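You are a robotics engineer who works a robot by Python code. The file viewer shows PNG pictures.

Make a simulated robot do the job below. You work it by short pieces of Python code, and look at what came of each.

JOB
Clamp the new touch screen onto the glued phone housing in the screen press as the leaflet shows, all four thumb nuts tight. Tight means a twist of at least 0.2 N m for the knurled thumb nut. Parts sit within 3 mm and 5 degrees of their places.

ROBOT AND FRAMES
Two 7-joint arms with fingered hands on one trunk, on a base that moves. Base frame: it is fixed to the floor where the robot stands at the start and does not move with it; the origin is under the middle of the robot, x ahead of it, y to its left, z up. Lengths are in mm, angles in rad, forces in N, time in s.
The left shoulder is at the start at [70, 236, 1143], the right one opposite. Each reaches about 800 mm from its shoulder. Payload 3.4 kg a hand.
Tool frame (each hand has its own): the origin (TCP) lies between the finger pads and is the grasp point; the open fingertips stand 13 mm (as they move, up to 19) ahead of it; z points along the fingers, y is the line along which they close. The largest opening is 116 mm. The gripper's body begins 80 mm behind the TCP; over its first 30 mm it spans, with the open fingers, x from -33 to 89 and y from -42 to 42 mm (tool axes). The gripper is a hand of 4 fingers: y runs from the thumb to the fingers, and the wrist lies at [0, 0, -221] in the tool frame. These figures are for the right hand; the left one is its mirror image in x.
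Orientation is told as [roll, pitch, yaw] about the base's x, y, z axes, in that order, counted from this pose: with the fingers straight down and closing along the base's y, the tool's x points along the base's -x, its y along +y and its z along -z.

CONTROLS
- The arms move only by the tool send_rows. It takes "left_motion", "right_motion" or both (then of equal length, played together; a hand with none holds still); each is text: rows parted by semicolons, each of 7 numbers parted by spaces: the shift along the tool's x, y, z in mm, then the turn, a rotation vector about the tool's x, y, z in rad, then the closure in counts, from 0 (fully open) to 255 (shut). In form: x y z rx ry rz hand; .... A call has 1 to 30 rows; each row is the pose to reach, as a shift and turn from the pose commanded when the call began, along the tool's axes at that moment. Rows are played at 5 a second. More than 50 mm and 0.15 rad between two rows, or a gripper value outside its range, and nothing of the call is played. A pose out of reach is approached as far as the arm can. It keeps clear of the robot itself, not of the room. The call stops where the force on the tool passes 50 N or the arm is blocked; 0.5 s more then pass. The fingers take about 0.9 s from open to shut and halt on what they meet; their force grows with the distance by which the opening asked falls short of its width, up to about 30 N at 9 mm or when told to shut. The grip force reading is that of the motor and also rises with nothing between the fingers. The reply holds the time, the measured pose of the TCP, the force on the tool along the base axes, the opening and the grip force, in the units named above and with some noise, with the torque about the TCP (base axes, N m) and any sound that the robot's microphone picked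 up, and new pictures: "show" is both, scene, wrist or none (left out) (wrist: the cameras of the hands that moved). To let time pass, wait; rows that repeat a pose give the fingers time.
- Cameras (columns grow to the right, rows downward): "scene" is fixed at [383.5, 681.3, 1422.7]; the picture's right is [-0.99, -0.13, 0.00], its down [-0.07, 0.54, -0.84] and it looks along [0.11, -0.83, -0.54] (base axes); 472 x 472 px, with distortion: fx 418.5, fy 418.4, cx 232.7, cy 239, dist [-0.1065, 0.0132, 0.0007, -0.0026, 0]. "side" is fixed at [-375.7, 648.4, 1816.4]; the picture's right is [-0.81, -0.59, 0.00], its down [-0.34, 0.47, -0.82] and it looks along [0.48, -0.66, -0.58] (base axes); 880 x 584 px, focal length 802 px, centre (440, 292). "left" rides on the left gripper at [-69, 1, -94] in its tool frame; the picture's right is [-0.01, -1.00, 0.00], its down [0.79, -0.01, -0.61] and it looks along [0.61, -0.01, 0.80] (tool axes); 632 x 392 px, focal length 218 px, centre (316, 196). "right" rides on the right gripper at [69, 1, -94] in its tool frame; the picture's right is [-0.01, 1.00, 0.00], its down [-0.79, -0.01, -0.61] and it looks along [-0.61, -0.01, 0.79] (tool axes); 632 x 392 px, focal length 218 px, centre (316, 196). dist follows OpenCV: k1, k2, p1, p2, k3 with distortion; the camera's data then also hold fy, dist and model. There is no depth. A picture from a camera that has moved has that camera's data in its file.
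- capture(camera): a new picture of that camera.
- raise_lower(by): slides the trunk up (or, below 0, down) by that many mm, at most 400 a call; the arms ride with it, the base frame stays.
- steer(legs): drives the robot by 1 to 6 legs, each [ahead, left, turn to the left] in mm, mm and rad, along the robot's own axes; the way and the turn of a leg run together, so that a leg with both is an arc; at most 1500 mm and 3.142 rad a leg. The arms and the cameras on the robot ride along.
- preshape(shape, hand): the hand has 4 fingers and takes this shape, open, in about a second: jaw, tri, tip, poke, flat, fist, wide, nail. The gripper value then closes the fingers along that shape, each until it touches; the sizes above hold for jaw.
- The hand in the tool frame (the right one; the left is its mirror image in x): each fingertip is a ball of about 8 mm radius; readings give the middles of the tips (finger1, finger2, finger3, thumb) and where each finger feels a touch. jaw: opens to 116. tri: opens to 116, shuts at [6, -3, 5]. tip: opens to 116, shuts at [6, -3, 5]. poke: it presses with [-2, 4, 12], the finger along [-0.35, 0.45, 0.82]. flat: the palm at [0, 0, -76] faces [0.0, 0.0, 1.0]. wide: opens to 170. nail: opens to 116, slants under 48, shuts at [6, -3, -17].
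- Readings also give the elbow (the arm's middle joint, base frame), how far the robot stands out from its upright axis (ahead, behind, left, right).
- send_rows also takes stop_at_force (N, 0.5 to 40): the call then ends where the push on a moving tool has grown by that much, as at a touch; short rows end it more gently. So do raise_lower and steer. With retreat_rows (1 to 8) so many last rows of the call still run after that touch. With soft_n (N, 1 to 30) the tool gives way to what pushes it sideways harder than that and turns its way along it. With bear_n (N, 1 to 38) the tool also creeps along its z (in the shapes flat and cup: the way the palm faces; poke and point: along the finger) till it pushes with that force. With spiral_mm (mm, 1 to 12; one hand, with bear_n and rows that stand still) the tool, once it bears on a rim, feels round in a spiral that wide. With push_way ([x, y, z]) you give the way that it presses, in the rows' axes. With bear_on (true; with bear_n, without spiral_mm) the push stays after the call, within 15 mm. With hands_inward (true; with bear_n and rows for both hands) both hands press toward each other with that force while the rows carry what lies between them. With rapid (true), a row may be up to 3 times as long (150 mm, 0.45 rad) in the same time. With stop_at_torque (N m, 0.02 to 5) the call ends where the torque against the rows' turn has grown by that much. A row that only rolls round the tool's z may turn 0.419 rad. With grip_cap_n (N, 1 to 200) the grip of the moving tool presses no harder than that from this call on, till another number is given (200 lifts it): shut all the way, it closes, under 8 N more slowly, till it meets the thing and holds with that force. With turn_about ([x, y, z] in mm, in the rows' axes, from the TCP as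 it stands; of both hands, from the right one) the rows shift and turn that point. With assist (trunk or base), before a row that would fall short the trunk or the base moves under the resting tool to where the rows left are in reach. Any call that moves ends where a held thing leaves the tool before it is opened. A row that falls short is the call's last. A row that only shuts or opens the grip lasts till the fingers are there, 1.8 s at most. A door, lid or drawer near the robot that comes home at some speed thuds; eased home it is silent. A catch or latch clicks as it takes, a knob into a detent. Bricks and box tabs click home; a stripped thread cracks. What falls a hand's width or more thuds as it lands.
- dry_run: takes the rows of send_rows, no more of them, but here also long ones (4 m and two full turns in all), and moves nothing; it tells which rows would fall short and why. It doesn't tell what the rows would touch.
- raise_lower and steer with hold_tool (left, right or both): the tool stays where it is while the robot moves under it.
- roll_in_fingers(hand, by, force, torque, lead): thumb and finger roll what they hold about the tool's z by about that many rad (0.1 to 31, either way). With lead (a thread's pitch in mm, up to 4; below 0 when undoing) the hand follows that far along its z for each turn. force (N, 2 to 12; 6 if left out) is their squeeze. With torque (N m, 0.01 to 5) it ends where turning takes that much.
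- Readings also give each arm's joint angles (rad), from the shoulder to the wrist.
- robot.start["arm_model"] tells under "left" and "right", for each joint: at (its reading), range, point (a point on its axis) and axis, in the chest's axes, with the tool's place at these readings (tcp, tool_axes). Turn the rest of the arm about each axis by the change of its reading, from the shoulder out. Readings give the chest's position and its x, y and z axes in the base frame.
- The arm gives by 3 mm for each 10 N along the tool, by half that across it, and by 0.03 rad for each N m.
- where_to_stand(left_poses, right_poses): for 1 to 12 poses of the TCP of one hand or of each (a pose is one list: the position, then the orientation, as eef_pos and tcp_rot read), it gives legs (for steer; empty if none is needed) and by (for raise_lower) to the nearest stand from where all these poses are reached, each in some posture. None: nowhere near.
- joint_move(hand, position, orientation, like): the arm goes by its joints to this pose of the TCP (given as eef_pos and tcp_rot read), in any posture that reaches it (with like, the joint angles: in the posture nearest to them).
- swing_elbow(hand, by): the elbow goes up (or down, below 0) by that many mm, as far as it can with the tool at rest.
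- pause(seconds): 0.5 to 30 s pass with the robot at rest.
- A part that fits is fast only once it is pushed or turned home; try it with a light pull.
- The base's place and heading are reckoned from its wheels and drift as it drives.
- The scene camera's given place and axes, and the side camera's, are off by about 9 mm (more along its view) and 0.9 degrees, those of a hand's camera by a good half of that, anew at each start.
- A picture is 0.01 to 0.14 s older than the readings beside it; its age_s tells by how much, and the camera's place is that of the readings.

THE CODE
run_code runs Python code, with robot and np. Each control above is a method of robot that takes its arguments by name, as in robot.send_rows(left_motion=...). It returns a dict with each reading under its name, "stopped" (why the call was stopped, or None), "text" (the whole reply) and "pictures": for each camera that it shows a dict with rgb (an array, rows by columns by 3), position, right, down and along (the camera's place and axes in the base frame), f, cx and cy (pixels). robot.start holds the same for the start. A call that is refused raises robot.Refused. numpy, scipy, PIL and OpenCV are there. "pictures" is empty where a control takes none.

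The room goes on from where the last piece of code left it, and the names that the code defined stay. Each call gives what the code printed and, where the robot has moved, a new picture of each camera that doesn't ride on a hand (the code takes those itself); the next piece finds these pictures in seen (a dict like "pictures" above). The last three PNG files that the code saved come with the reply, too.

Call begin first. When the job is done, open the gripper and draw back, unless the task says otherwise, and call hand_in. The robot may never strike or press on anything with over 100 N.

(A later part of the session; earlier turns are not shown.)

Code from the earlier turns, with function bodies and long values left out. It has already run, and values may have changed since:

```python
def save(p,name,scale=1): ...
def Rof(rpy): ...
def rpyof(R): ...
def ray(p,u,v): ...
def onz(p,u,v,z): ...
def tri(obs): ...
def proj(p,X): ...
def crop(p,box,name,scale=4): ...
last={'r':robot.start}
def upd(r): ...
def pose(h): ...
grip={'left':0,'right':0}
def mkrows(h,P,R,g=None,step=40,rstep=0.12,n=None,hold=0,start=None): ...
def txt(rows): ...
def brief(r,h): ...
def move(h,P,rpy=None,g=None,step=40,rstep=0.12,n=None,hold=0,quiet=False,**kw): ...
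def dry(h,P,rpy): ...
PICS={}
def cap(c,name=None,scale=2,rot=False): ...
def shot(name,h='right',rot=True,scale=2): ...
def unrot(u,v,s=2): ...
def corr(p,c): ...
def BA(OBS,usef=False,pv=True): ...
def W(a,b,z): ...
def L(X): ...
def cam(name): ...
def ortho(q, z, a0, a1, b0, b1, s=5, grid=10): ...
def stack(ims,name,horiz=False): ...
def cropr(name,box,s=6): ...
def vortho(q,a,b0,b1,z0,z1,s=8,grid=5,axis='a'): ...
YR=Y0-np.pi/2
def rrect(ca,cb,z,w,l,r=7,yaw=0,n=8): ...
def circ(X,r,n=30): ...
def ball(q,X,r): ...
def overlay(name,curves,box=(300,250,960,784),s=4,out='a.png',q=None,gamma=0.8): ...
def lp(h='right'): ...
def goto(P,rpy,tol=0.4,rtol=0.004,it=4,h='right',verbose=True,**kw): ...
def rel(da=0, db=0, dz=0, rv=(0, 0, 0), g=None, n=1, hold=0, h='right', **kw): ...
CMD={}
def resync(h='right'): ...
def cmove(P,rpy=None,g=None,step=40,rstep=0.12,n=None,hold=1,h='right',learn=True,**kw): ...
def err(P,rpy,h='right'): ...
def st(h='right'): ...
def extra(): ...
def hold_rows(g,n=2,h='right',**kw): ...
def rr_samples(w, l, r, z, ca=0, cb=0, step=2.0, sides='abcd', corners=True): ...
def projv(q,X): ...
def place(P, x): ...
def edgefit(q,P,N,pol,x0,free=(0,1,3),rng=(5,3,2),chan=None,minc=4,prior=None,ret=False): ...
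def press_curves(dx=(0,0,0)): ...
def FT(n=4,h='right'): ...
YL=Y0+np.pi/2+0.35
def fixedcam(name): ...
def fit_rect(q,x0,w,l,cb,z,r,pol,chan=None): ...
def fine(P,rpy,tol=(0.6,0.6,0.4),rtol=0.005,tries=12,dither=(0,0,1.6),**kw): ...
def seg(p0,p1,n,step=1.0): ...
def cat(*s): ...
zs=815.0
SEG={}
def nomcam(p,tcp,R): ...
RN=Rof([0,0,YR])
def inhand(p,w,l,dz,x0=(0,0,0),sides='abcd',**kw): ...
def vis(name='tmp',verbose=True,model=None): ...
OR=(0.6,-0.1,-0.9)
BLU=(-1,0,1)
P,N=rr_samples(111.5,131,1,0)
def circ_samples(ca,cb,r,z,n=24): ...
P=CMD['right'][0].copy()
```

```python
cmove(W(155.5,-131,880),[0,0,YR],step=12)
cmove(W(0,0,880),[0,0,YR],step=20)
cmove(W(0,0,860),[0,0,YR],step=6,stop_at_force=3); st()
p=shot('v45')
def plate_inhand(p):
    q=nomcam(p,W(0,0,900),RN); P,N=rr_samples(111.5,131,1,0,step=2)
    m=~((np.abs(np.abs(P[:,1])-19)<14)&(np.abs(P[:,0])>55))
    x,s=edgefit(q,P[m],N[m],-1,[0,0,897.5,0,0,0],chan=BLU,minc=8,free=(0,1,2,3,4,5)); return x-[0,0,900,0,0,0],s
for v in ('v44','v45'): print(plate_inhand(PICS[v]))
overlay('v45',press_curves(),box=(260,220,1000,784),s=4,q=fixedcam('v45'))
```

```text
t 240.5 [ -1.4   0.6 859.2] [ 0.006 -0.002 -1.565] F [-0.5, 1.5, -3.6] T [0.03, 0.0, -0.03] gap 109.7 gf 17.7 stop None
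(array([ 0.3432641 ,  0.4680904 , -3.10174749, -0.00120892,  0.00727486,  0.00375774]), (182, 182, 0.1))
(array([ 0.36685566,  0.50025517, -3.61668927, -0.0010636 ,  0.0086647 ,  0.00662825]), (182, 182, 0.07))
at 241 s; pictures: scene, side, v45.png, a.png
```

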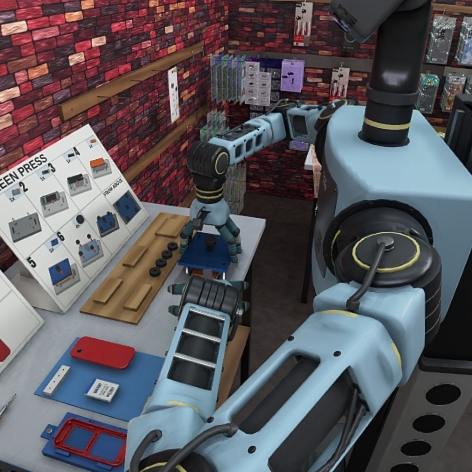

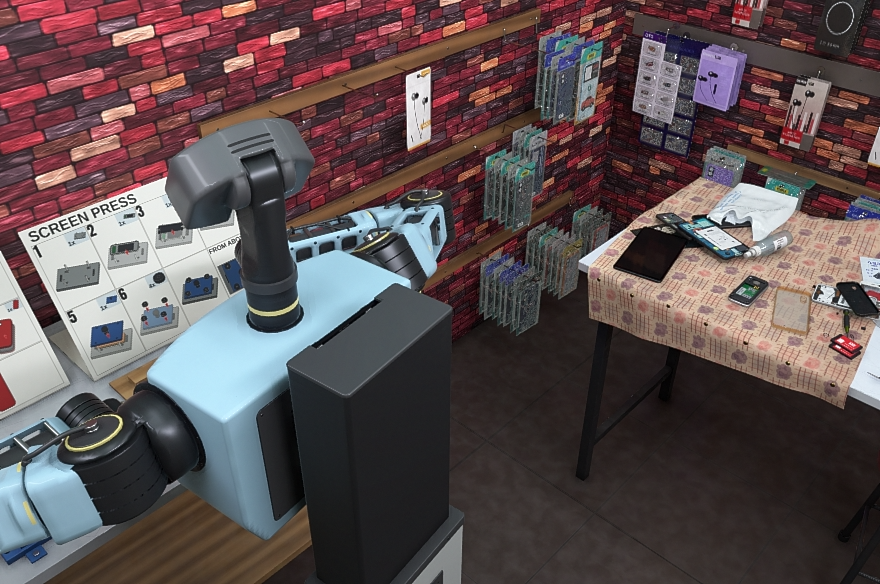

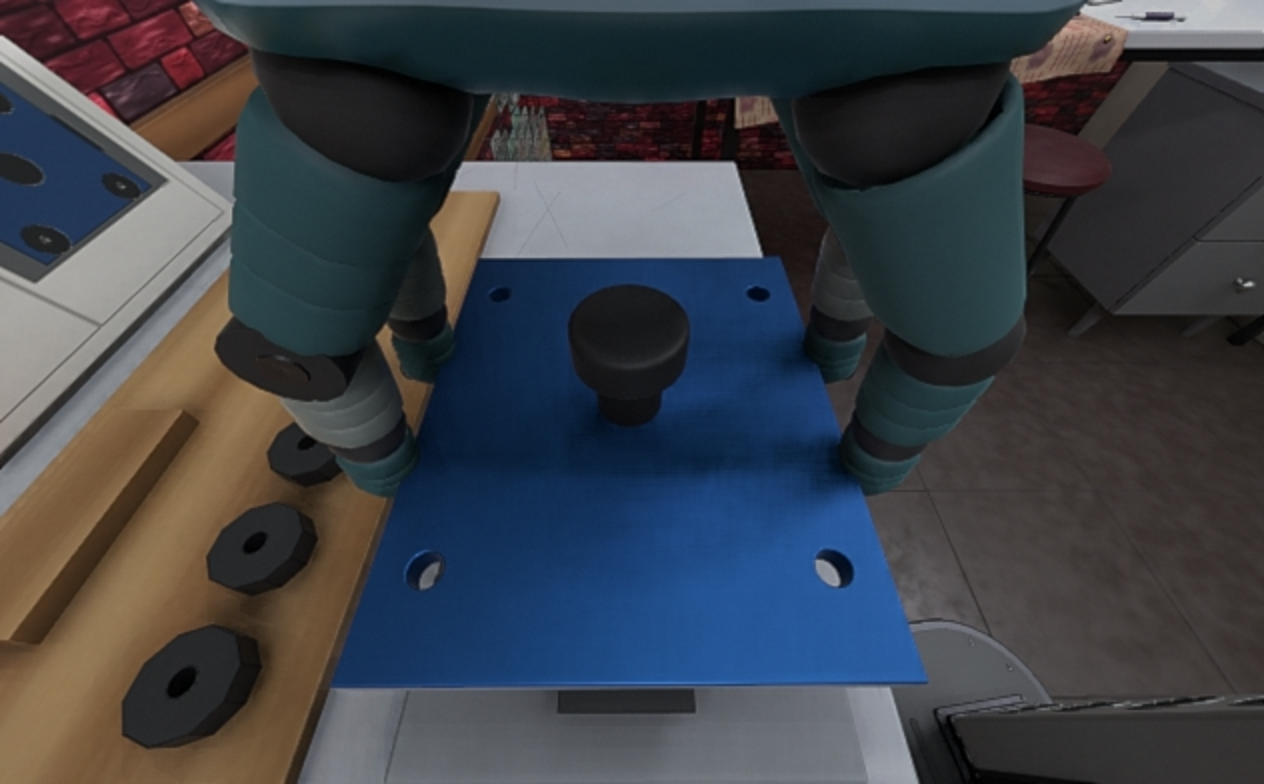

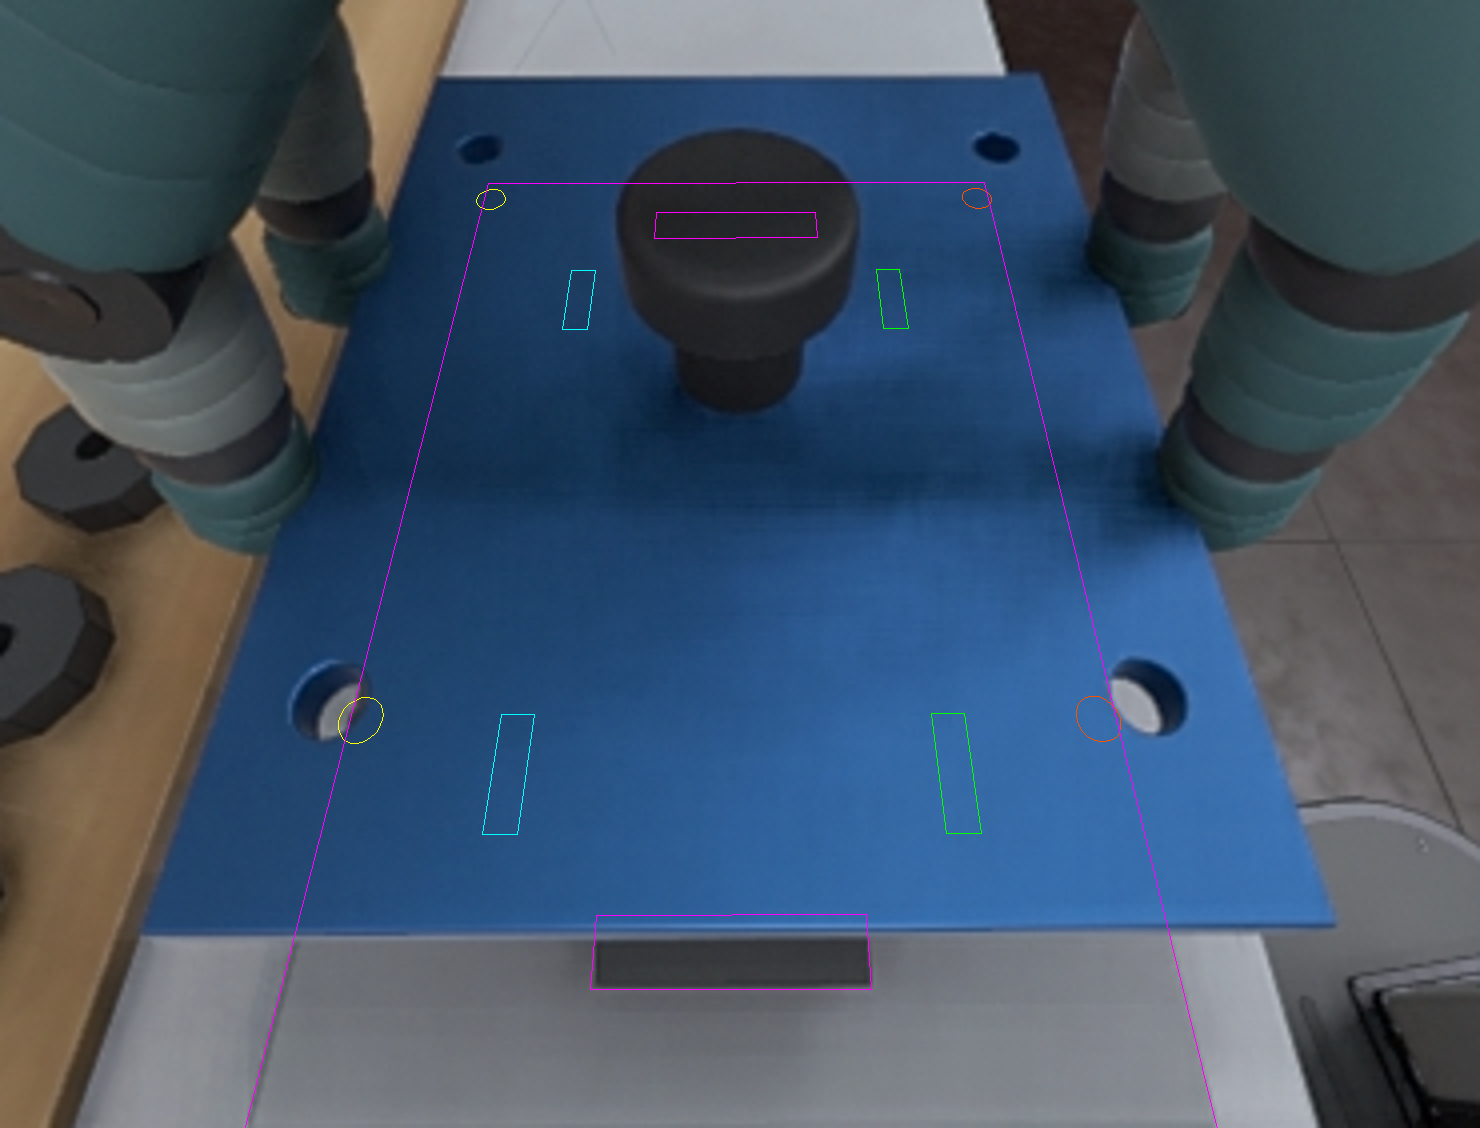

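```python
hold_rows(255,2,grip_cap_n=28); st()
M2=cat(seg((18,66.5,zs),(18,68.5,zs),(1,0,0),0.3),seg((-18,66.5,zs),(-18,68.5,zs),(-1,0,0),0.3),SEG['eno'])
def vis2(name='tmp'):
    r=last['r']; p=cap('right'); PICS[name]=p; p['tcp']=np.array(r['right_eef_pos']); p['R']=Rof(r['right_tcp_rot'])
    q=fixedcam(name); x,s=edgefit(q,*M2,1,[0,0,1.5,0,0,0],free=(0,1),rng=(5,3,2))
    xi,si=plate_inhand(p); t=L(p['tcp']); yw=rpyof(p['R'])[2]-YR
    c=np.array([t[0]+xi[0]-x[0],t[1]+xi[1]-x[1],t[2]+xi[2]])
    print('plate',c.round(2),'yaw',round(yw+xi[3],4),'inhand',xi.round(3),s,'F',r.get('right_mean force'),r['right_torque'],r['stopped']); return c,yw+xi[3]
c,yw=vis2()
for dz in (-2,-1.5,-1.5,-1.5,-1.5,-2,-2):
    r=rel(-0.7*c[0],-0.7*(c[1]-0.3),dz,rv=(0,0,-0.6*yw if abs(yw)>0.005 else 0),n=1,hold=2,stop_at_force=3); c,yw=vis2('v46')
    if r['stopped'] or r['right_mean force'][2]>-1.5: break
cropr('v46',(300,220,960,760),4).save('a.png')
```

```text
t 241.6 [ -1.5   0.6 859.2] [ 0.008  0.    -1.565] F [-0.7, 0.1, -2.8] T [0.03, -0.01, -0.01] gap 109.4 gf 28.2 stop None
plate [ -1.1    0.31 855.34] yaw 0.0038 inhand [ 0.417  0.5   -3.858 -0.002  0.008  0.008] (33, 33, 0.05) F [-0.09, -0.01, -3.13] [0.03, -0.01, -0.01] None
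plate [  0.14   0.24 855.24] yaw 0.004 inhand [ 0.434  0.503 -3.858 -0.002  0.008  0.008] (33, 33, 0.03) F [0.15, 0.02, -3.33] [-0.02, 0.01, 0.0] None
plate [  0.27   0.2  852.73] yaw 0.0035 inhand [ 0.427  0.5   -3.868 -0.002  0.009  0.009] (33, 33, 0.03) F [0.18, 0.19, -3.66] [0.01, 0.03, 0.0] None
plate [  0.1    0.59 851.15] yaw 0.0047 inhand [ 0.44   0.499 -3.845 -0.001  0.007  0.007] (33, 33, 0.04) F [0.13, -0.03, -3.14] [0.02, -0.01, 0.01] None
plate [  0.23   0.11 849.55] yaw 0.0043 inhand [ 0.382  0.477 -3.952 -0.002  0.007  0.008] (33, 33, 0.03) F [-0.37, -0.41, -3.14] [0.02, 0.02, -0.02] None
plate [ -0.05   0.1  848.61] yaw 0.0031 inhand [ 0.287  0.436 -3.992 -0.003  0.006  0.007] (33, 33, 0.03) F [-0.28, -0.58, -3.33] [0.02, 0.02, -0.07] None
plate [  0.53   0.09 846.87] yaw 0.0006 inhand [ 0.271  0.414 -4.031 -0.003  0.006  0.007] (33, 33, 0.07) F [0.06, -1.53, -2.51] [-0.01, -0.03, -0.07] None
plate [  0.33   0.13 844.69] yaw 0.0003 inhand [ 0.286  0.409 -4.106 -0.003  0.006  0.008] (33, 33, 0.05) F [0.02, -1.42, -3.12] [-0.03, -0.05, -0.03] None
at 247 s; pictures: scene, side, a.png
```

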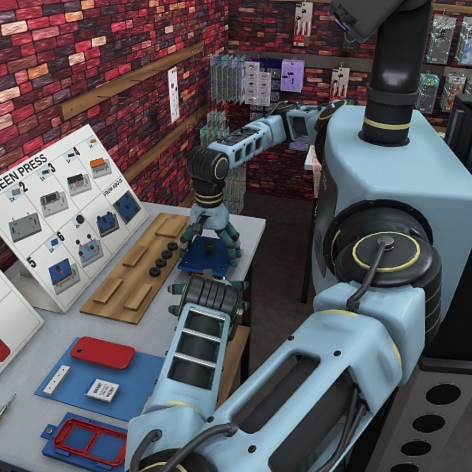

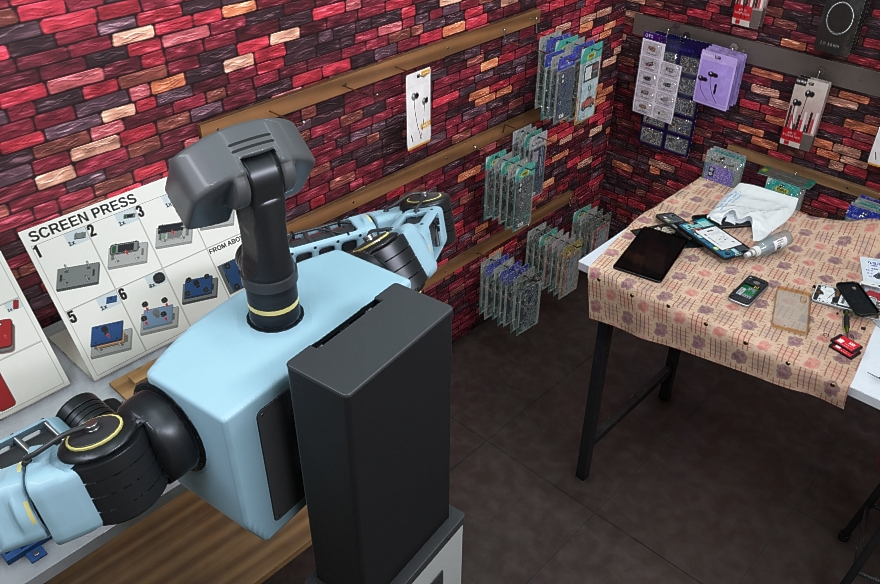

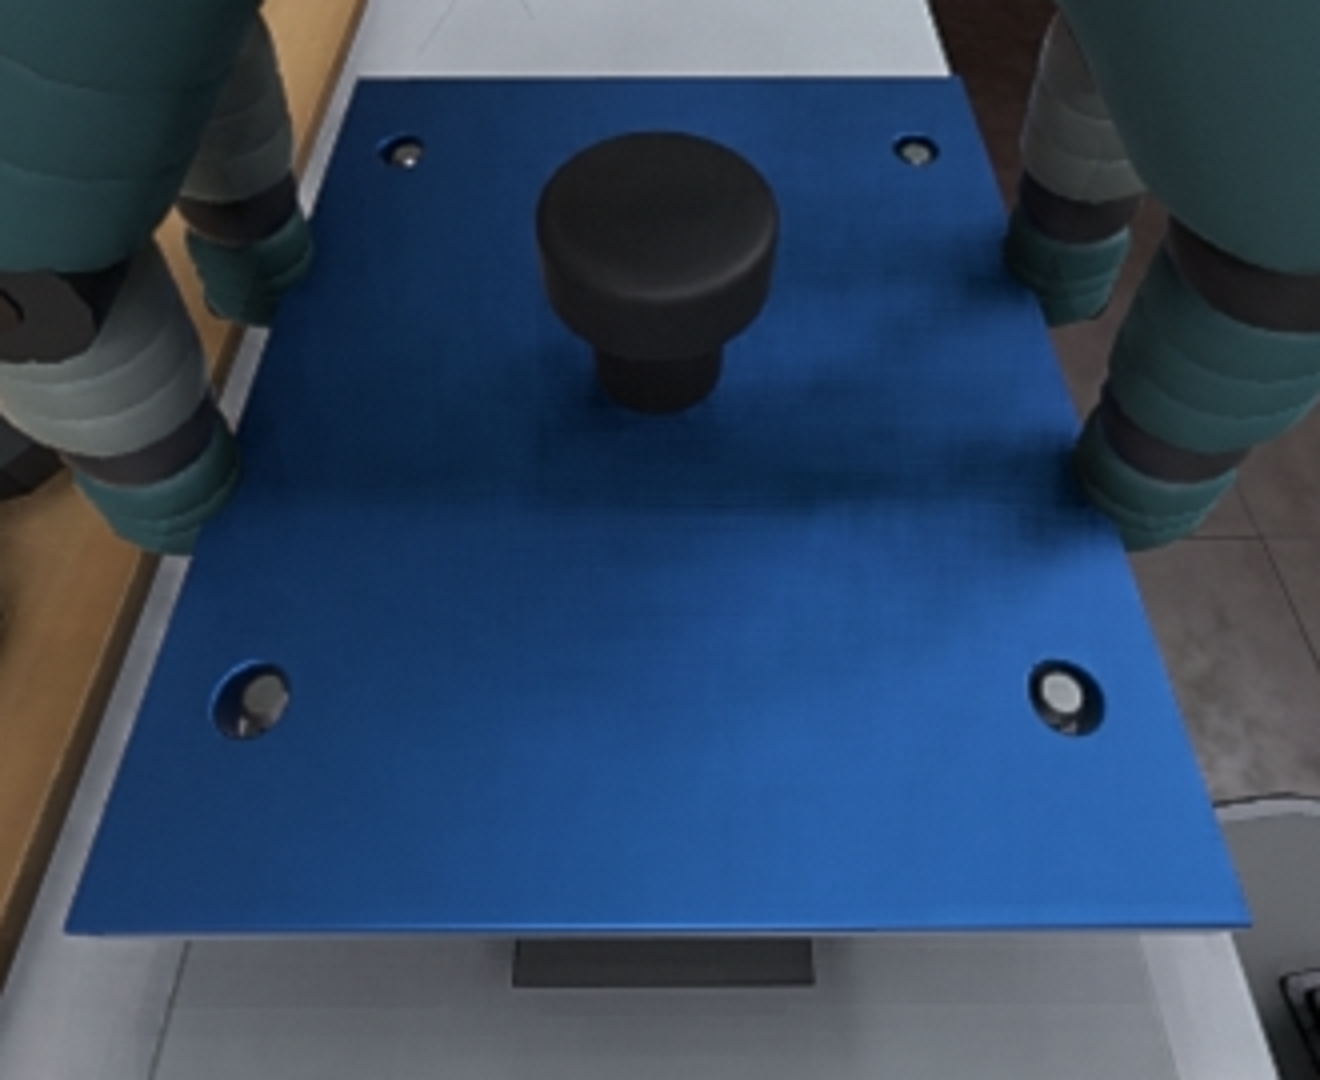

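```python
for dz in (-2,-2,-2,-2,-1.5,-1,-1,-1,-1,-1,-1):
    r=rel(-0.6*(c[0]-0.2),-0.6*(c[1]+0.5),dz,n=1,hold=2,stop_at_force=4); c,yw=vis2('v47')
    if r['stopped'] or r['right_mean force'][2]>0: break
st()
cropr('v47',(300,220,960,760),4).save('a.png')
```

```text
plate [  0.14   0.16 842.98] yaw 0.0004 inhand [ 0.25   0.42  -4.118 -0.003  0.005  0.007] (33, 33, 0.05) F [-0.68, -1.34, -3.11] [0.01, -0.01, -0.04] None
plate [  0.34  -0.15 840.31] yaw 0.0034 inhand [ 0.321  0.481 -4.185 -0.002  0.007  0.009] (33, 33, 0.03) F [0.41, -0.09, -3.1] [-0.02, 0.0, 0.03] None
plate [  0.05  -0.73 836.99] yaw 0.0047 inhand [ 0.368  0.472 -4.213 -0.001  0.007  0.008] (33, 33, 0.04) F [-0.16, -0.4, -3.29] [0.03, 0.0, 0.0] None
plate [  0.21  -0.38 836.5 ] yaw -0.0013 inhand [ 0.343  0.466 -4.298 -0.001  0.005  0.008] (33, 33, 0.12) F [-0.33, 0.17, -3.27] [-0.03, 0.0, -0.02] None
plate [  0.25  -0.64 836.08] yaw -0.0033 inhand [ 0.366  0.467 -4.317 -0.001  0.005  0.008] (33, 33, 0.14) F [-0.18, -0.06, -3.85] [0.01, -0.02, -0.02] None
plate [ -0.16  -0.28 833.28] yaw -0.0031 inhand [ 0.316  0.475 -4.317 -0.001  0.003  0.006] (33, 33, 0.18) F [-0.04, -0.3, -3.21] [0.01, -0.02, -0.01] None
plate [ -0.22  -0.59 833.12] yaw -0.003 inhand [ 0.298  0.5   -4.177 -0.001  0.003  0.005] (33, 33, 0.2) F [-0.06, 0.34, 0.13] [-0.01, -0.03, -0.02] None
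t 253.7 [  0.1  -0.8 837.3] [ 0.006  0.001 -1.573] F [0.0, 1.0, 0.0] T [-0.01, -0.03, -0.02] gap 109.4 gf 27.8 stop None
at 254 s; pictures: scene, side, a.png
```

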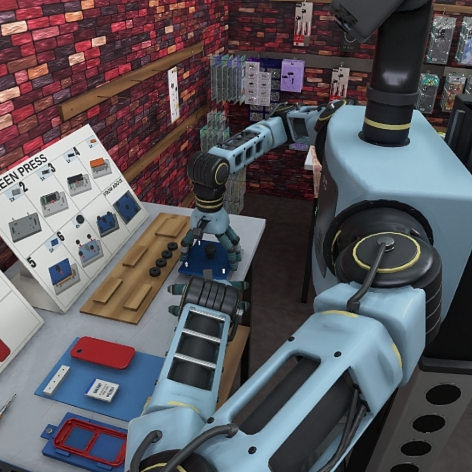

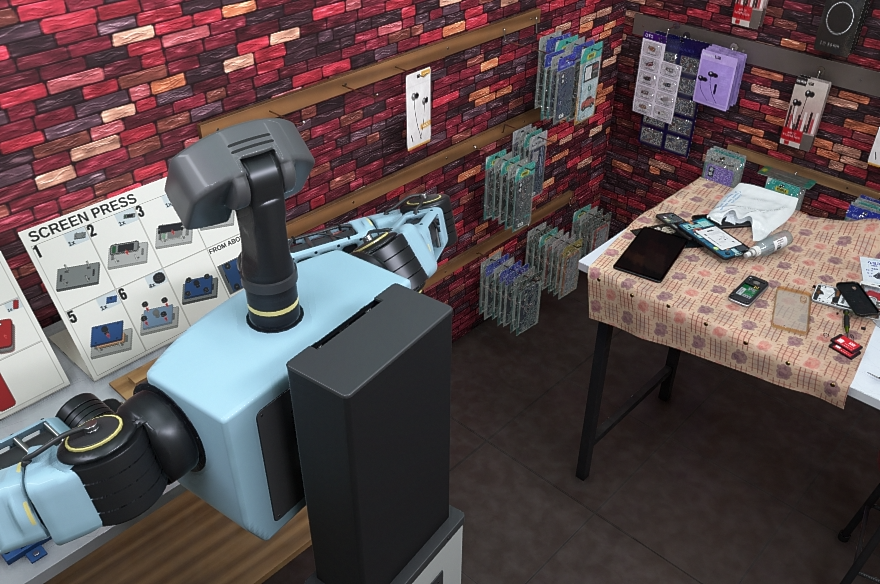

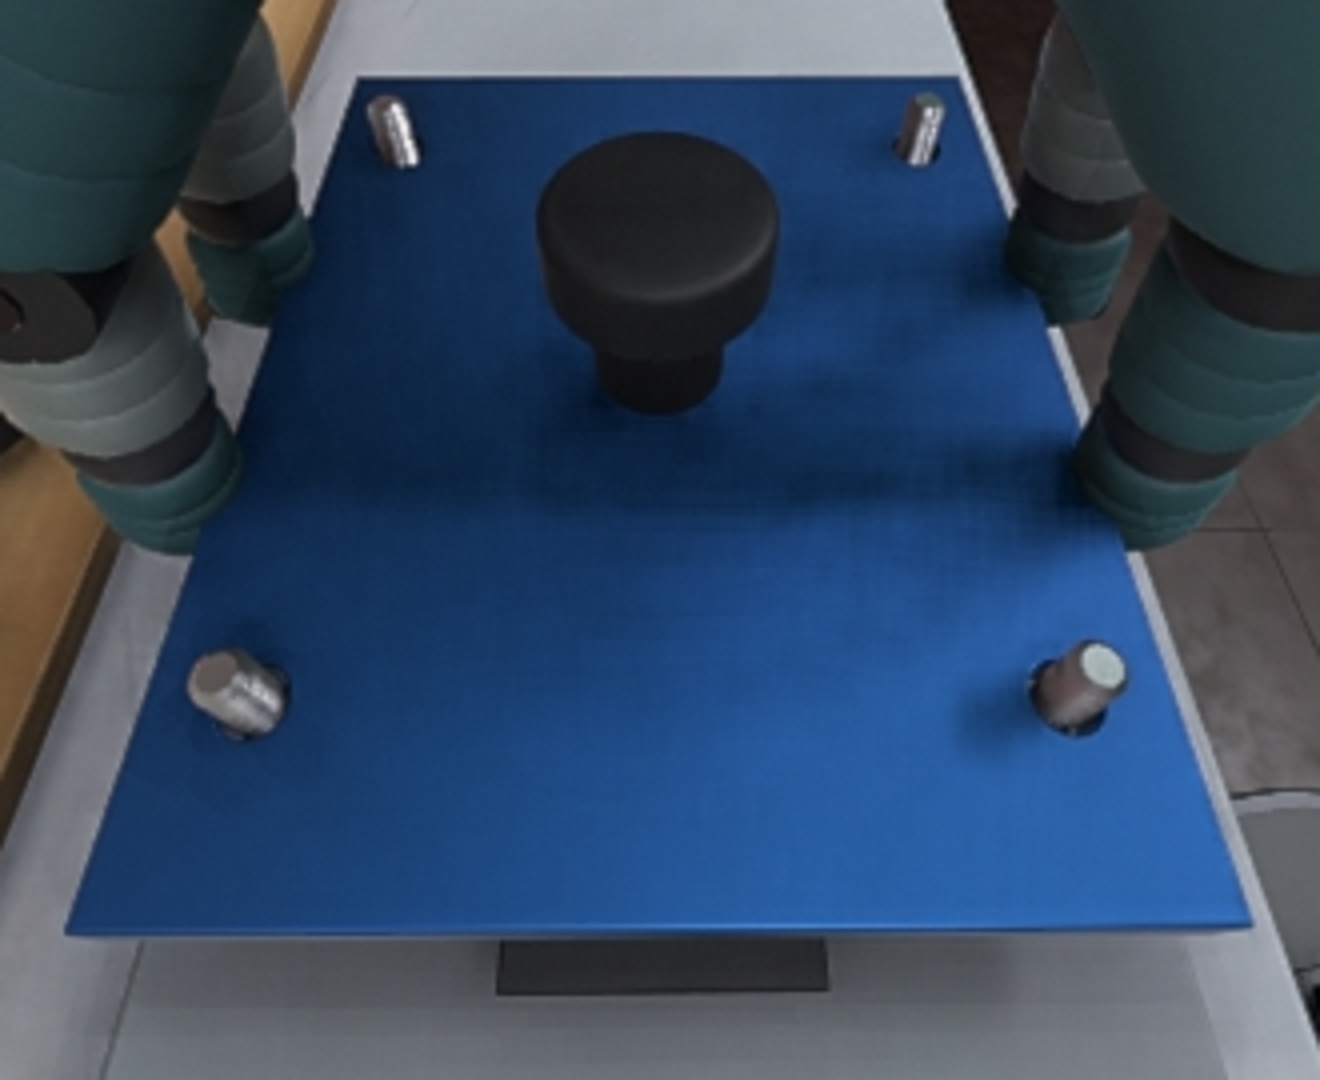

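```python
grip['right']=62
r=upd(robot.send_rows(right_motion=txt([[0]*6+[g] for g in (90,80,70,62,62)]))); st()
resync()
cmove(W(0,0,900),[0,0,YR],step=12)
shot('v48')
cmove(W(115,0,940),[0,0,YR])
move('left',W(-45,135,870),[0,0.9,YL],step=25)
move('left',W(-32,95,840),[0,1.0,YL],step=15,stop_at_force=4)
p=shot('l4','left')
cropr('l4',(420,350,840,570),7).save('a.png')
```

```text
t 256.4 [ -0.3  -1.1 838.8] [ 0.004  0.001 -1.573] F [-0.1, 0.5, -0.4] T [-0.01, -0.03, 0.0] gap 127.4 gf 0.1 stop None
left t 262.3 pos [505.6, 47.9, 869.3] rot [-0.002, 0.901, 1.792] F [-0.5, 1.1, 0.0] T [-0.03, 0.03, 0.01] gap 115.7 gf 0.1 stopped: None
left t 264.8 pos [510.8, 6.5, 840.5] rot [0.007, 1.001, 1.791] F [0.0, -0.1, 0.3] T [0.0, 0.02, -0.03] gap 115.7 gf 0.1 stopped: None
at 265 s; pictures: scene, side, v48.png, l4.png, a.png
```

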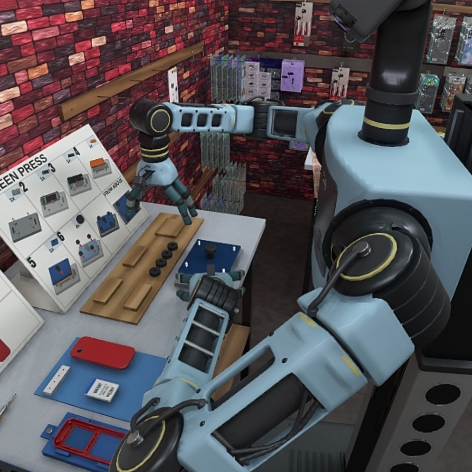

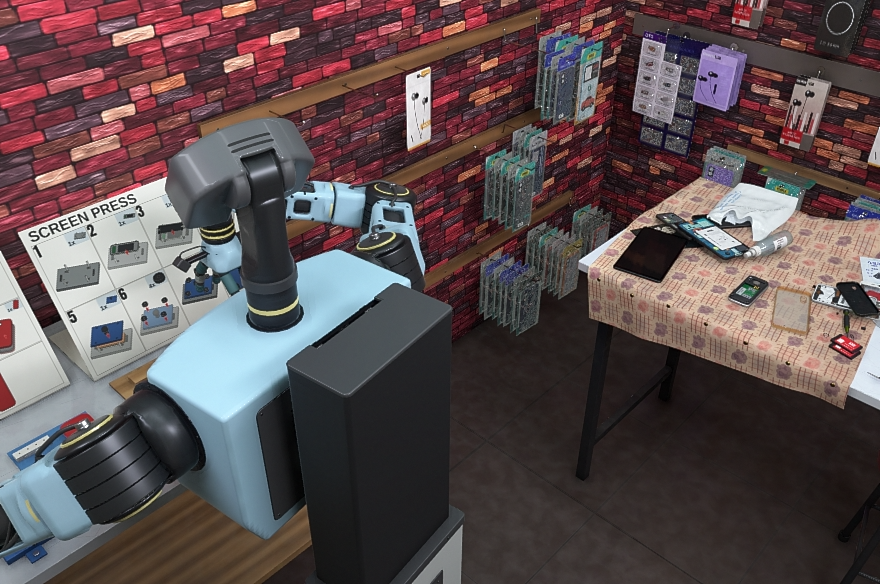

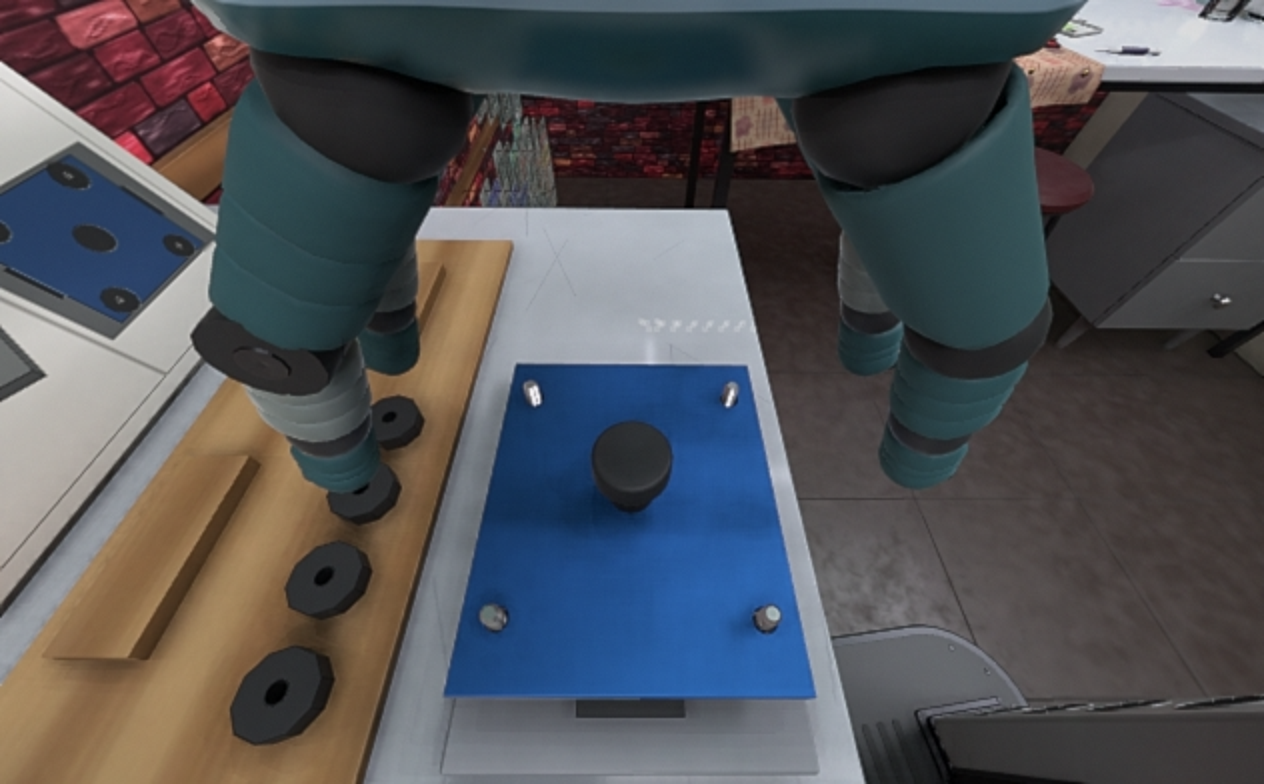

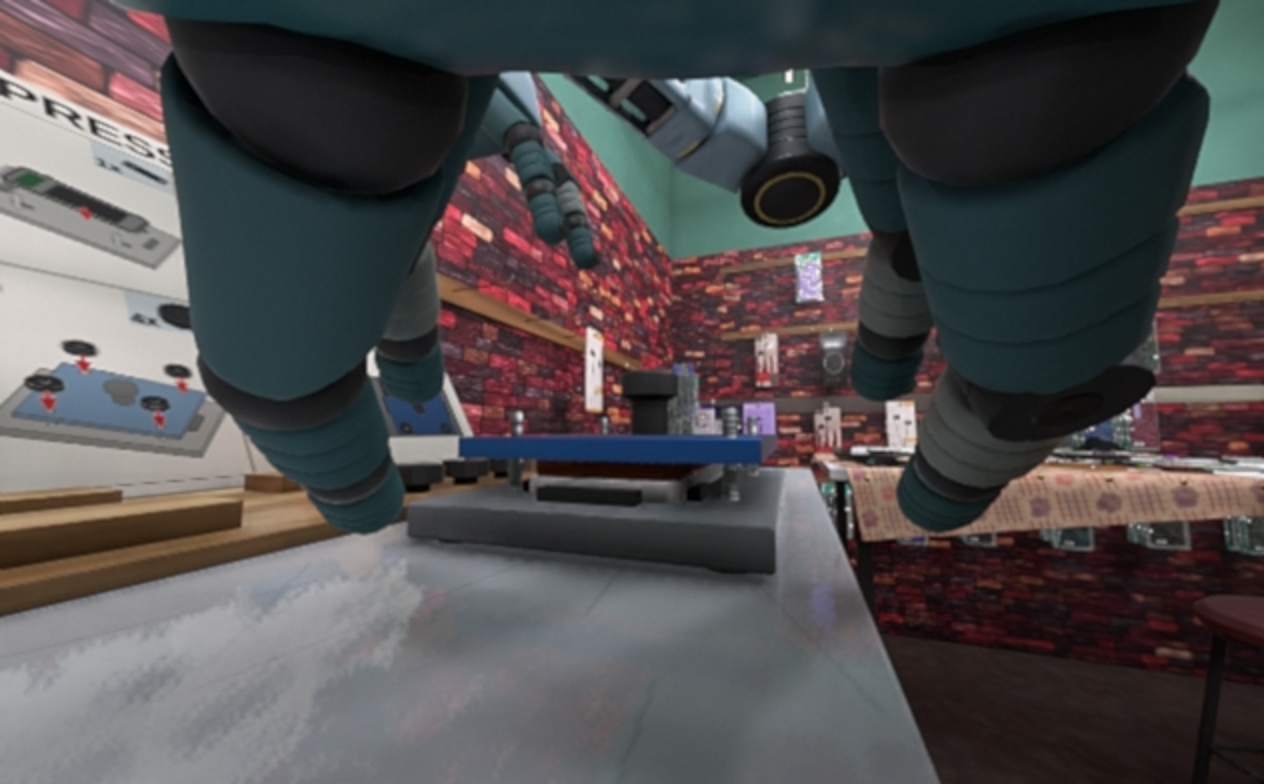

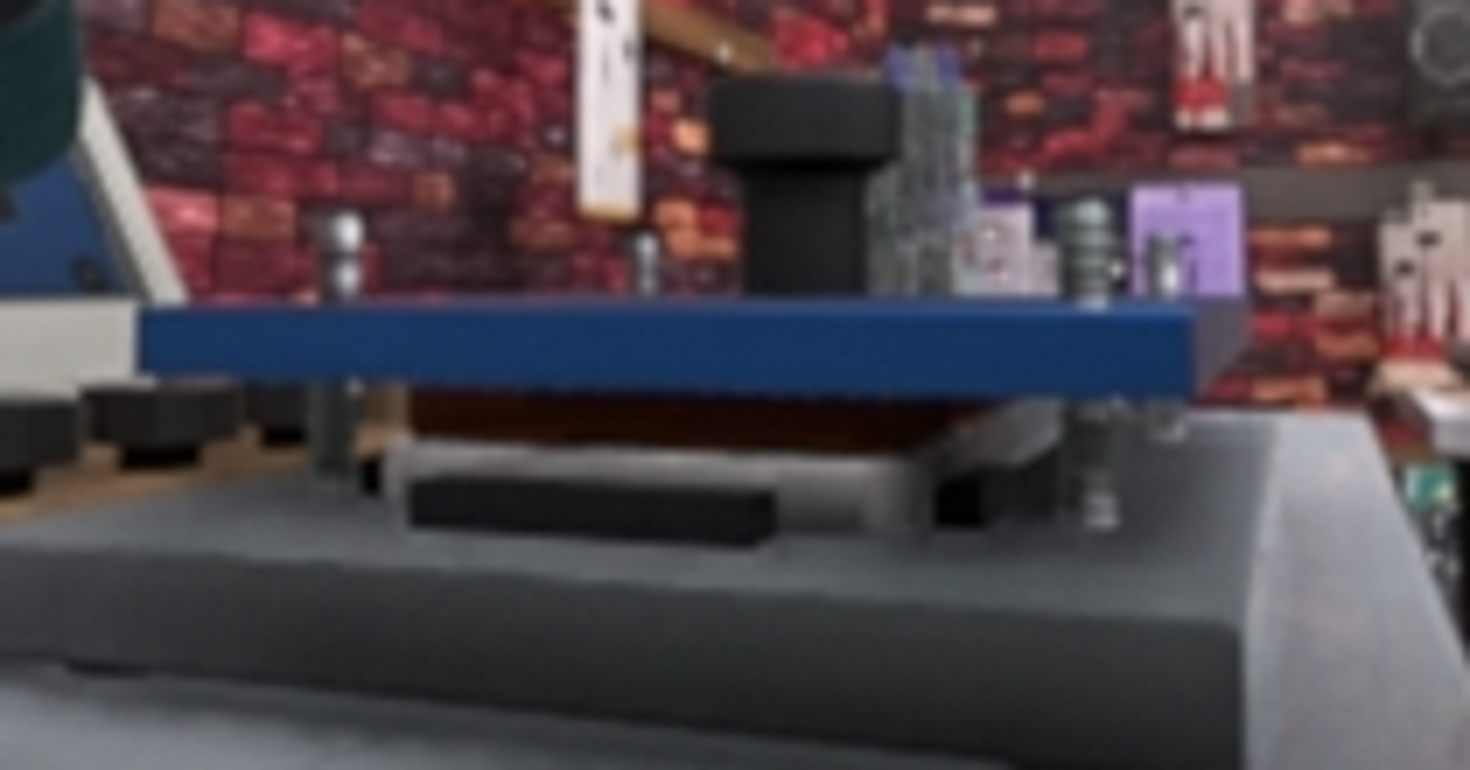

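```python
move('left',W(-45,135,870),[0,0.9,YL],step=20)
move('left',W(-65,208,903),[0,0.9,YL],step=30)
cmove(W(115,10,900),[0,0,YR])
ims=[]
for shp in ('tri','tip'):
    r=upd(robot.preshape(shape=shp,hand='right')); print(shp); st(); extra()
    for g in (150,175,200):
        hold_rows(g,2); st(); extra()
    p=shot('s_'+shp)
```

```text
left t 266.4 pos [501.8, 49.0, 870.8] rot [0.0, 0.903, 1.799] F [0.0, 0.3, 0.3] T [-0.03, 0.0, -0.04] gap 115.7 gf 0.0 stopped: None
left t 267.6 pos [493.3, 121.6, 901.9] rot [-0.002, 0.893, 1.788] F [0.0, -0.3, 0.2] T [0.0, -0.01, -0.02] gap 115.7 gf 0.1 stopped: None
tri
t 269.5 [116.1   9.6 897.6] [-0.003  0.003 -1.574] F [-0.7, -0.2, -0.2] T [-0.03, -0.02, 0.0] gap 115.0 gf 0.1 stop None
   | right_fingertips: [[19.2, 65.8, 4.5], [-18.6, 65.7, 4.6], [-19.2, -66.9, 4.1], [18.6, -65.6, 4.4]]
t 271.4 [116.1   9.6 897.6] [-0.003  0.003 -1.574] F [-0.1, -0.1, 0.0] T [0.0, 0.0, 0.0] gap 46.9 gf 0.0 stop None
   | right_mean force: [0.18, 0.08, -0.09]
   | right_fingertips: [[19.2, 30.5, 4.8], [-18.9, 30.4, 4.8], [-18.8, -31.7, 4.5], [17.7, -31.9, 5.2]]
   | right joints allow a turn about the tool's z of: [2.094, -4.014]
t 272.7 [116.1   9.6 897.6] [-0.003  0.003 -1.574] F [0.9, 0.1, 0.3] T [0.01, 0.02, -0.04] gap 35.8 gf 0.1 stop None
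   | right_mean force: [0.04, 0.15, -0.01]
   | right_fingertips: [[18.9, 26.3, 5.2], [-19.1, 25.8, 4.8], [-18.8, -25.8, 5.1], [18.3, -25.7, 5.3]]
   | right joints allow a turn about the tool's z of: [2.094, -4.014]
t 273.7 [116.1   9.6 897.6] [-0.003  0.003 -1.572] F [-0.1, -1.0, -0.5] T [0.02, 0.0, -0.02] gap 24.2 gf 0.1 stop None
   | right_mean force: [0.13, -0.1, -0.16]
   | right_fingertips: [[19.1, 16.8, 2.9], [-19.5, 15.9, 3.6], [-18.8, -16.6, 3.3], [18.7, -19.3, 4.9]]
   | right joints allow a turn about the tool's z of: [2.094, -4.014]
tip
t 275.1 [116.1   9.6 897.6] [-0.003  0.003 -1.574] F [0.3, 0.3, 0.1] T [-0.01, -0.01, -0.01] gap 114.9 gf 0.0 stop None
   | right_fingertips: [[19.5, 65.2, 5.1], [-19.1, 64.9, 5.2], [-19.6, -64.5, 5.2], [17.8, -64.6, 5.2]]
t 276.8 [116.1   9.6 897.6] [-0.003  0.003 -1.572] F [0.3, 1.1, -1.2] T [-0.02, 0.0, 0.01] gap 46.3 gf 0.0 stop None
   | right_mean force: [0.21, -0.16, -0.14]
   | right_fingertips: [[18.6, 31.4, 5.1], [-19.4, 32.4, 4.2], [-18.3, -30.8, 5.3], [18.0, -31.0, 5.1]]
   | right joints allow a turn about the tool's z of: [2.094, -4.014]
t 277.6 [116.1   9.6 897.6] [-0.003  0.003 -1.574] F [0.0, 0.1, 0.0] T [-0.03, -0.02, 0.0] gap 33.4 gf 0.2 stop None
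   | right_mean force: [-0.13, 0.1, -0.14]
   | right_fingertips: [[19.2, 23.3, 3.7], [-18.5, 22.3, 3.6], [-19.0, -23.0, 3.9], [17.8, -23.8, 4.0]]
   | right joints allow a turn about the tool's z of: [2.094, -4.014]
t 278.6 [116.1   9.6 897.6] [-0.003  0.003 -1.572] F [-1.2, 0.0, -0.7] T [0.02, 0.0, 0.01] gap 25.1 gf 0.0 stop None
   | right_mean force: [-0.21, 0.05, 0.09]
   | right_fingertips: [[18.5, 20.5, 3.7], [-19.3, 20.1, 4.3], [-19.5, -20.2, 4.6], [18.2, -21.3, 5.0]]
   | right joints allow a turn about the tool's z of: [2.094, -4.014]
at 279 s; pictures: scene, side, s_tri.png, s_tip.png
```

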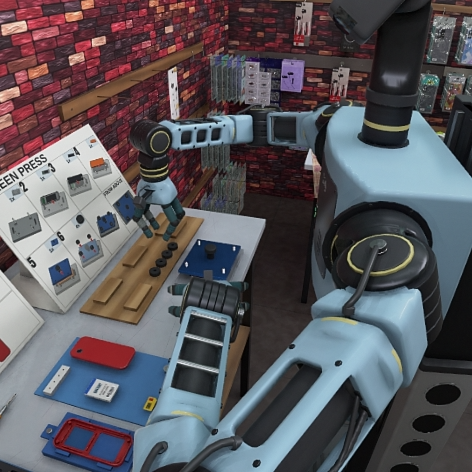

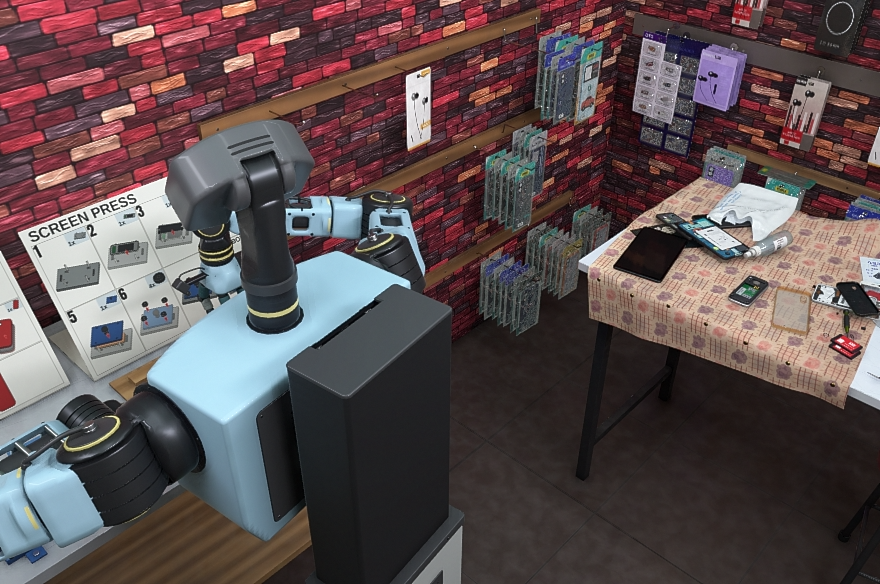

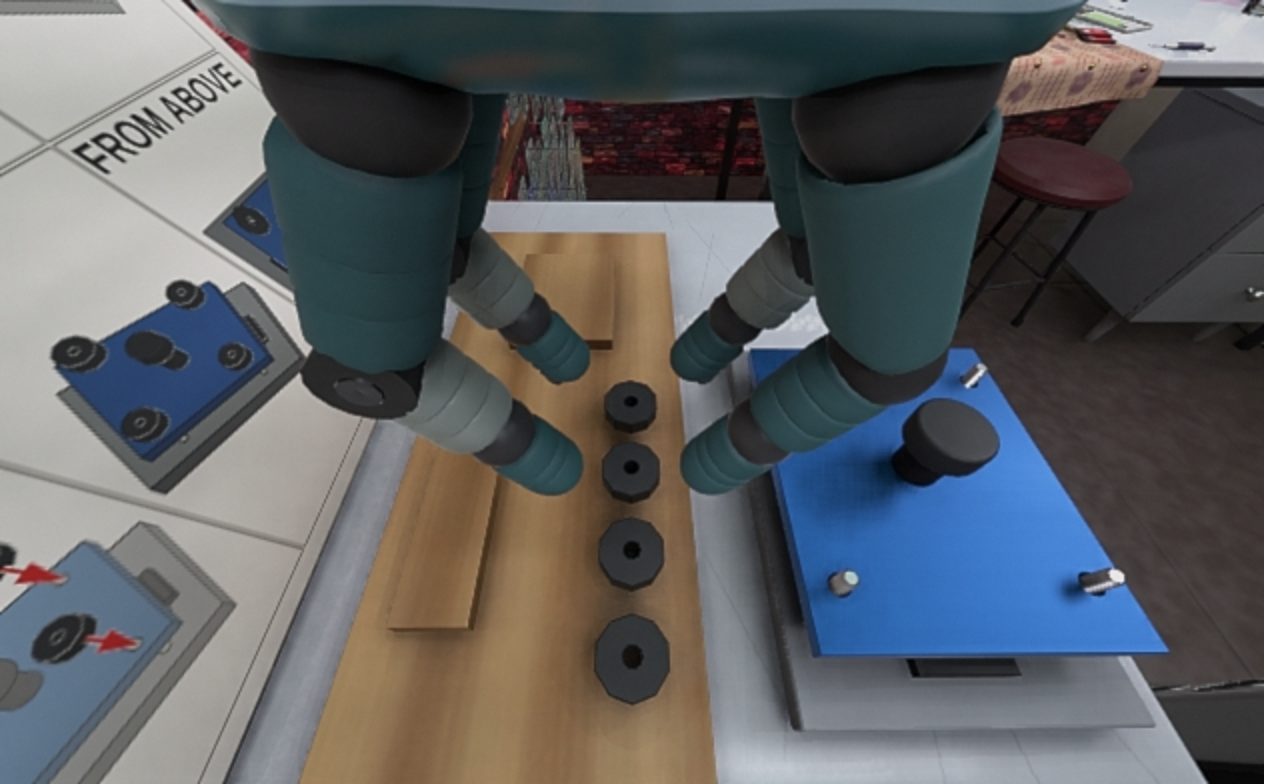

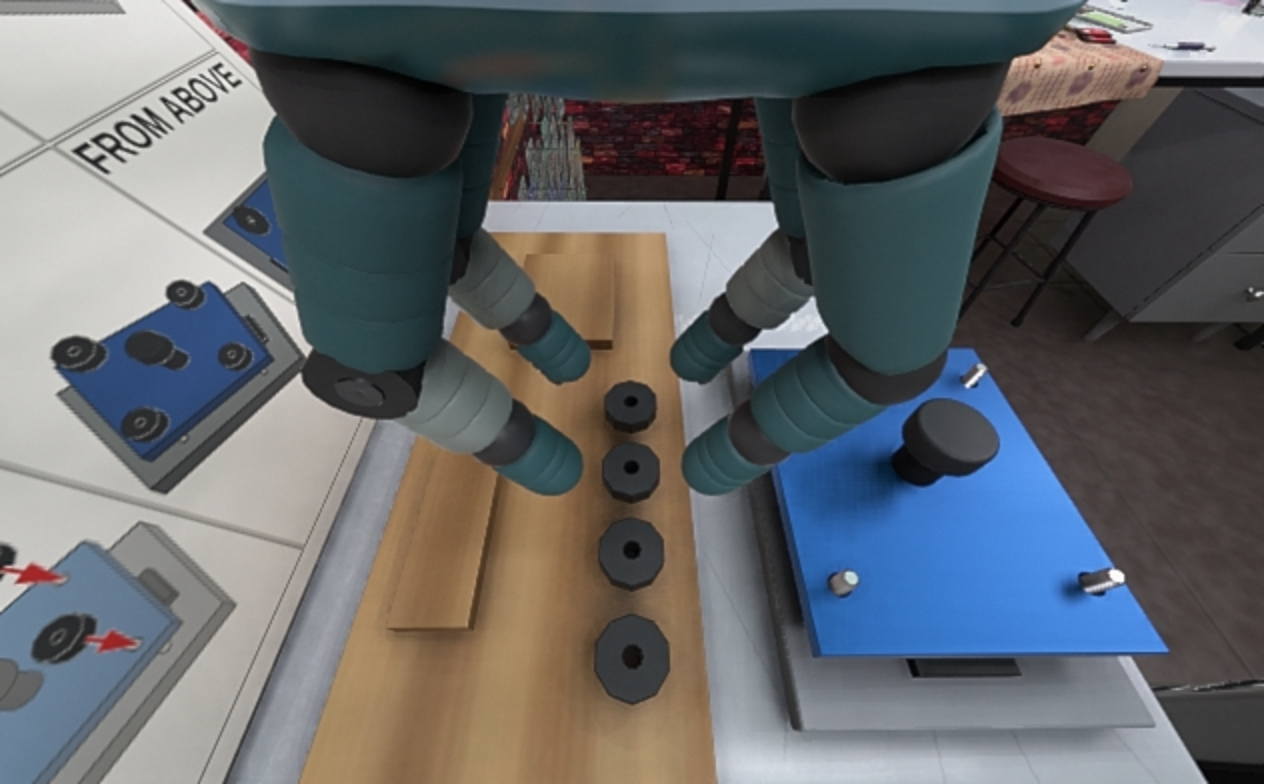

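```python
q=fixedcam('s_tip')
for n,uv,z in (('riser plate',(612,341),813),('riser plate',(510,341),813),('pad riser',(472,627),813),('pad riser',(500,470),813)): print(n,L(onz(q,*unrot(*uv),z)).round(1))
for uv in ((631,402),(631,467),(632,550),(632,657)): print(L(onz(q,*unrot(*uv),818.7)).round(1))
q=fixedcam('v48')
for uv in ((531,386),(732,388),(489,616),(772,613)): print('stud',L(onz(q,*unrot(*uv),843.1)).round(1))
ortho(fixedcam('s_tip'),818.7,90,140,-70,90,8).save('a.png')
```

```text
riser plate [125.5 -90.4 813. ]
riser plate [182.9 -90.4 813. ]
pad riser [173.8  53.1 813. ]
pad riser [174.6 -10.2 813. ]
[115.1 -43.9 818.7]
[115.4  -8.6 818.7]
[115.2  27.5 818.7]
[115.5  63.5 818.7]
stud [ 43.8 -45.3 843.1]
stud [-44.2 -44.8 843.1]
stud [ 44.1  45.5 843.1]
stud [-44.3  44.5 843.1]
at 279 s; pictures: a.png
```

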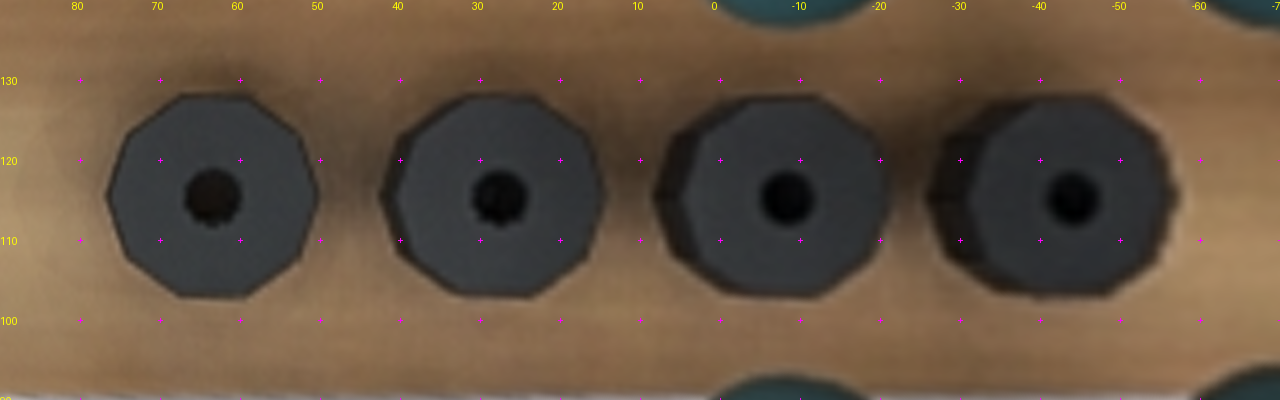

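```python
cmove(W(115.2,-62.6,870),[0,0,YR],g=170)
cmove(W(115.2,-62.6,838),[0,0,YR],step=10); st(); extra()
p=shot('v49')
def decagon(ca,cb,z,R=13.3,ph=np.pi/10): return [W(ca+R*np.cos(t),cb+R*np.sin(t),z) for t in ph+np.arange(11)*np.pi/5]
def hole(name,z,guess,r=3.5,q=None):
    q=fixedcam(name) if q is None else q
    P,N=circ_samples(0,0,r,0,32); x,s=edgefit(q,P,N,1,[guess[0],guess[1],z,0,0,0],free=(0,1),rng=(4,3,2),minc=2); return x[:2],s
print(hole('v49',818.7,(115.2,-43.9)))
fine(W(115.2,-62.6,820.4),[0,0,YR],tol=(0.8,0.8,0.6),rtol=0.007,stop_at_force=2.5); st(); extra()
p=shot('v50'); print(hole('v50',818.7,(115.2,-43.9)),L(p['tcp']))
```

```text
t 281.4 [114.2 -63.1 835.8] [-0.004 -0.006 -1.574] F [-0.5, 0.0, 0.0] T [-0.03, -0.02, 0.01] gap 37.7 gf 0.0 stop None
   | right_fingertips: [[18.9, 27.0, 5.0], [-18.8, 27.1, 5.1], [-18.8, -27.0, 4.9], [18.0, -26.4, 5.0]]
   | right joints allow a turn about the tool's z of: [2.094, -3.84]
(array([114.4252368 , -44.69640301]), (32, 32, 0.27))
fine 3 [-0.44 -0.26 -0.3 ] [-0.002  -0.002  -0.0002]
t 286.9 [114.8 -62.9 820.1] [ 0.002 -0.002 -1.571] F [-0.9, 0.8, 0.9] T [0.02, -0.05, -0.04] gap 37.8 gf 0.0 stop None
   | right_fingertips: [[18.9, 27.1, 5.7], [-19.1, 26.9, 4.2], [-18.8, -27.0, 4.9], [18.0, -26.4, 5.0]]
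   | right_touch: [[19.0, 28.5, 14.5], -, -, -]
   | right joints allow a turn about the tool's z of: [2.269, -3.84]
(array([114.36904524, -44.85809109]), (32, 32, 0.31)) [114.55244878 -62.79097449 819.9       ]
at 287 s; pictures: scene, side, v49.png, v50.png
```

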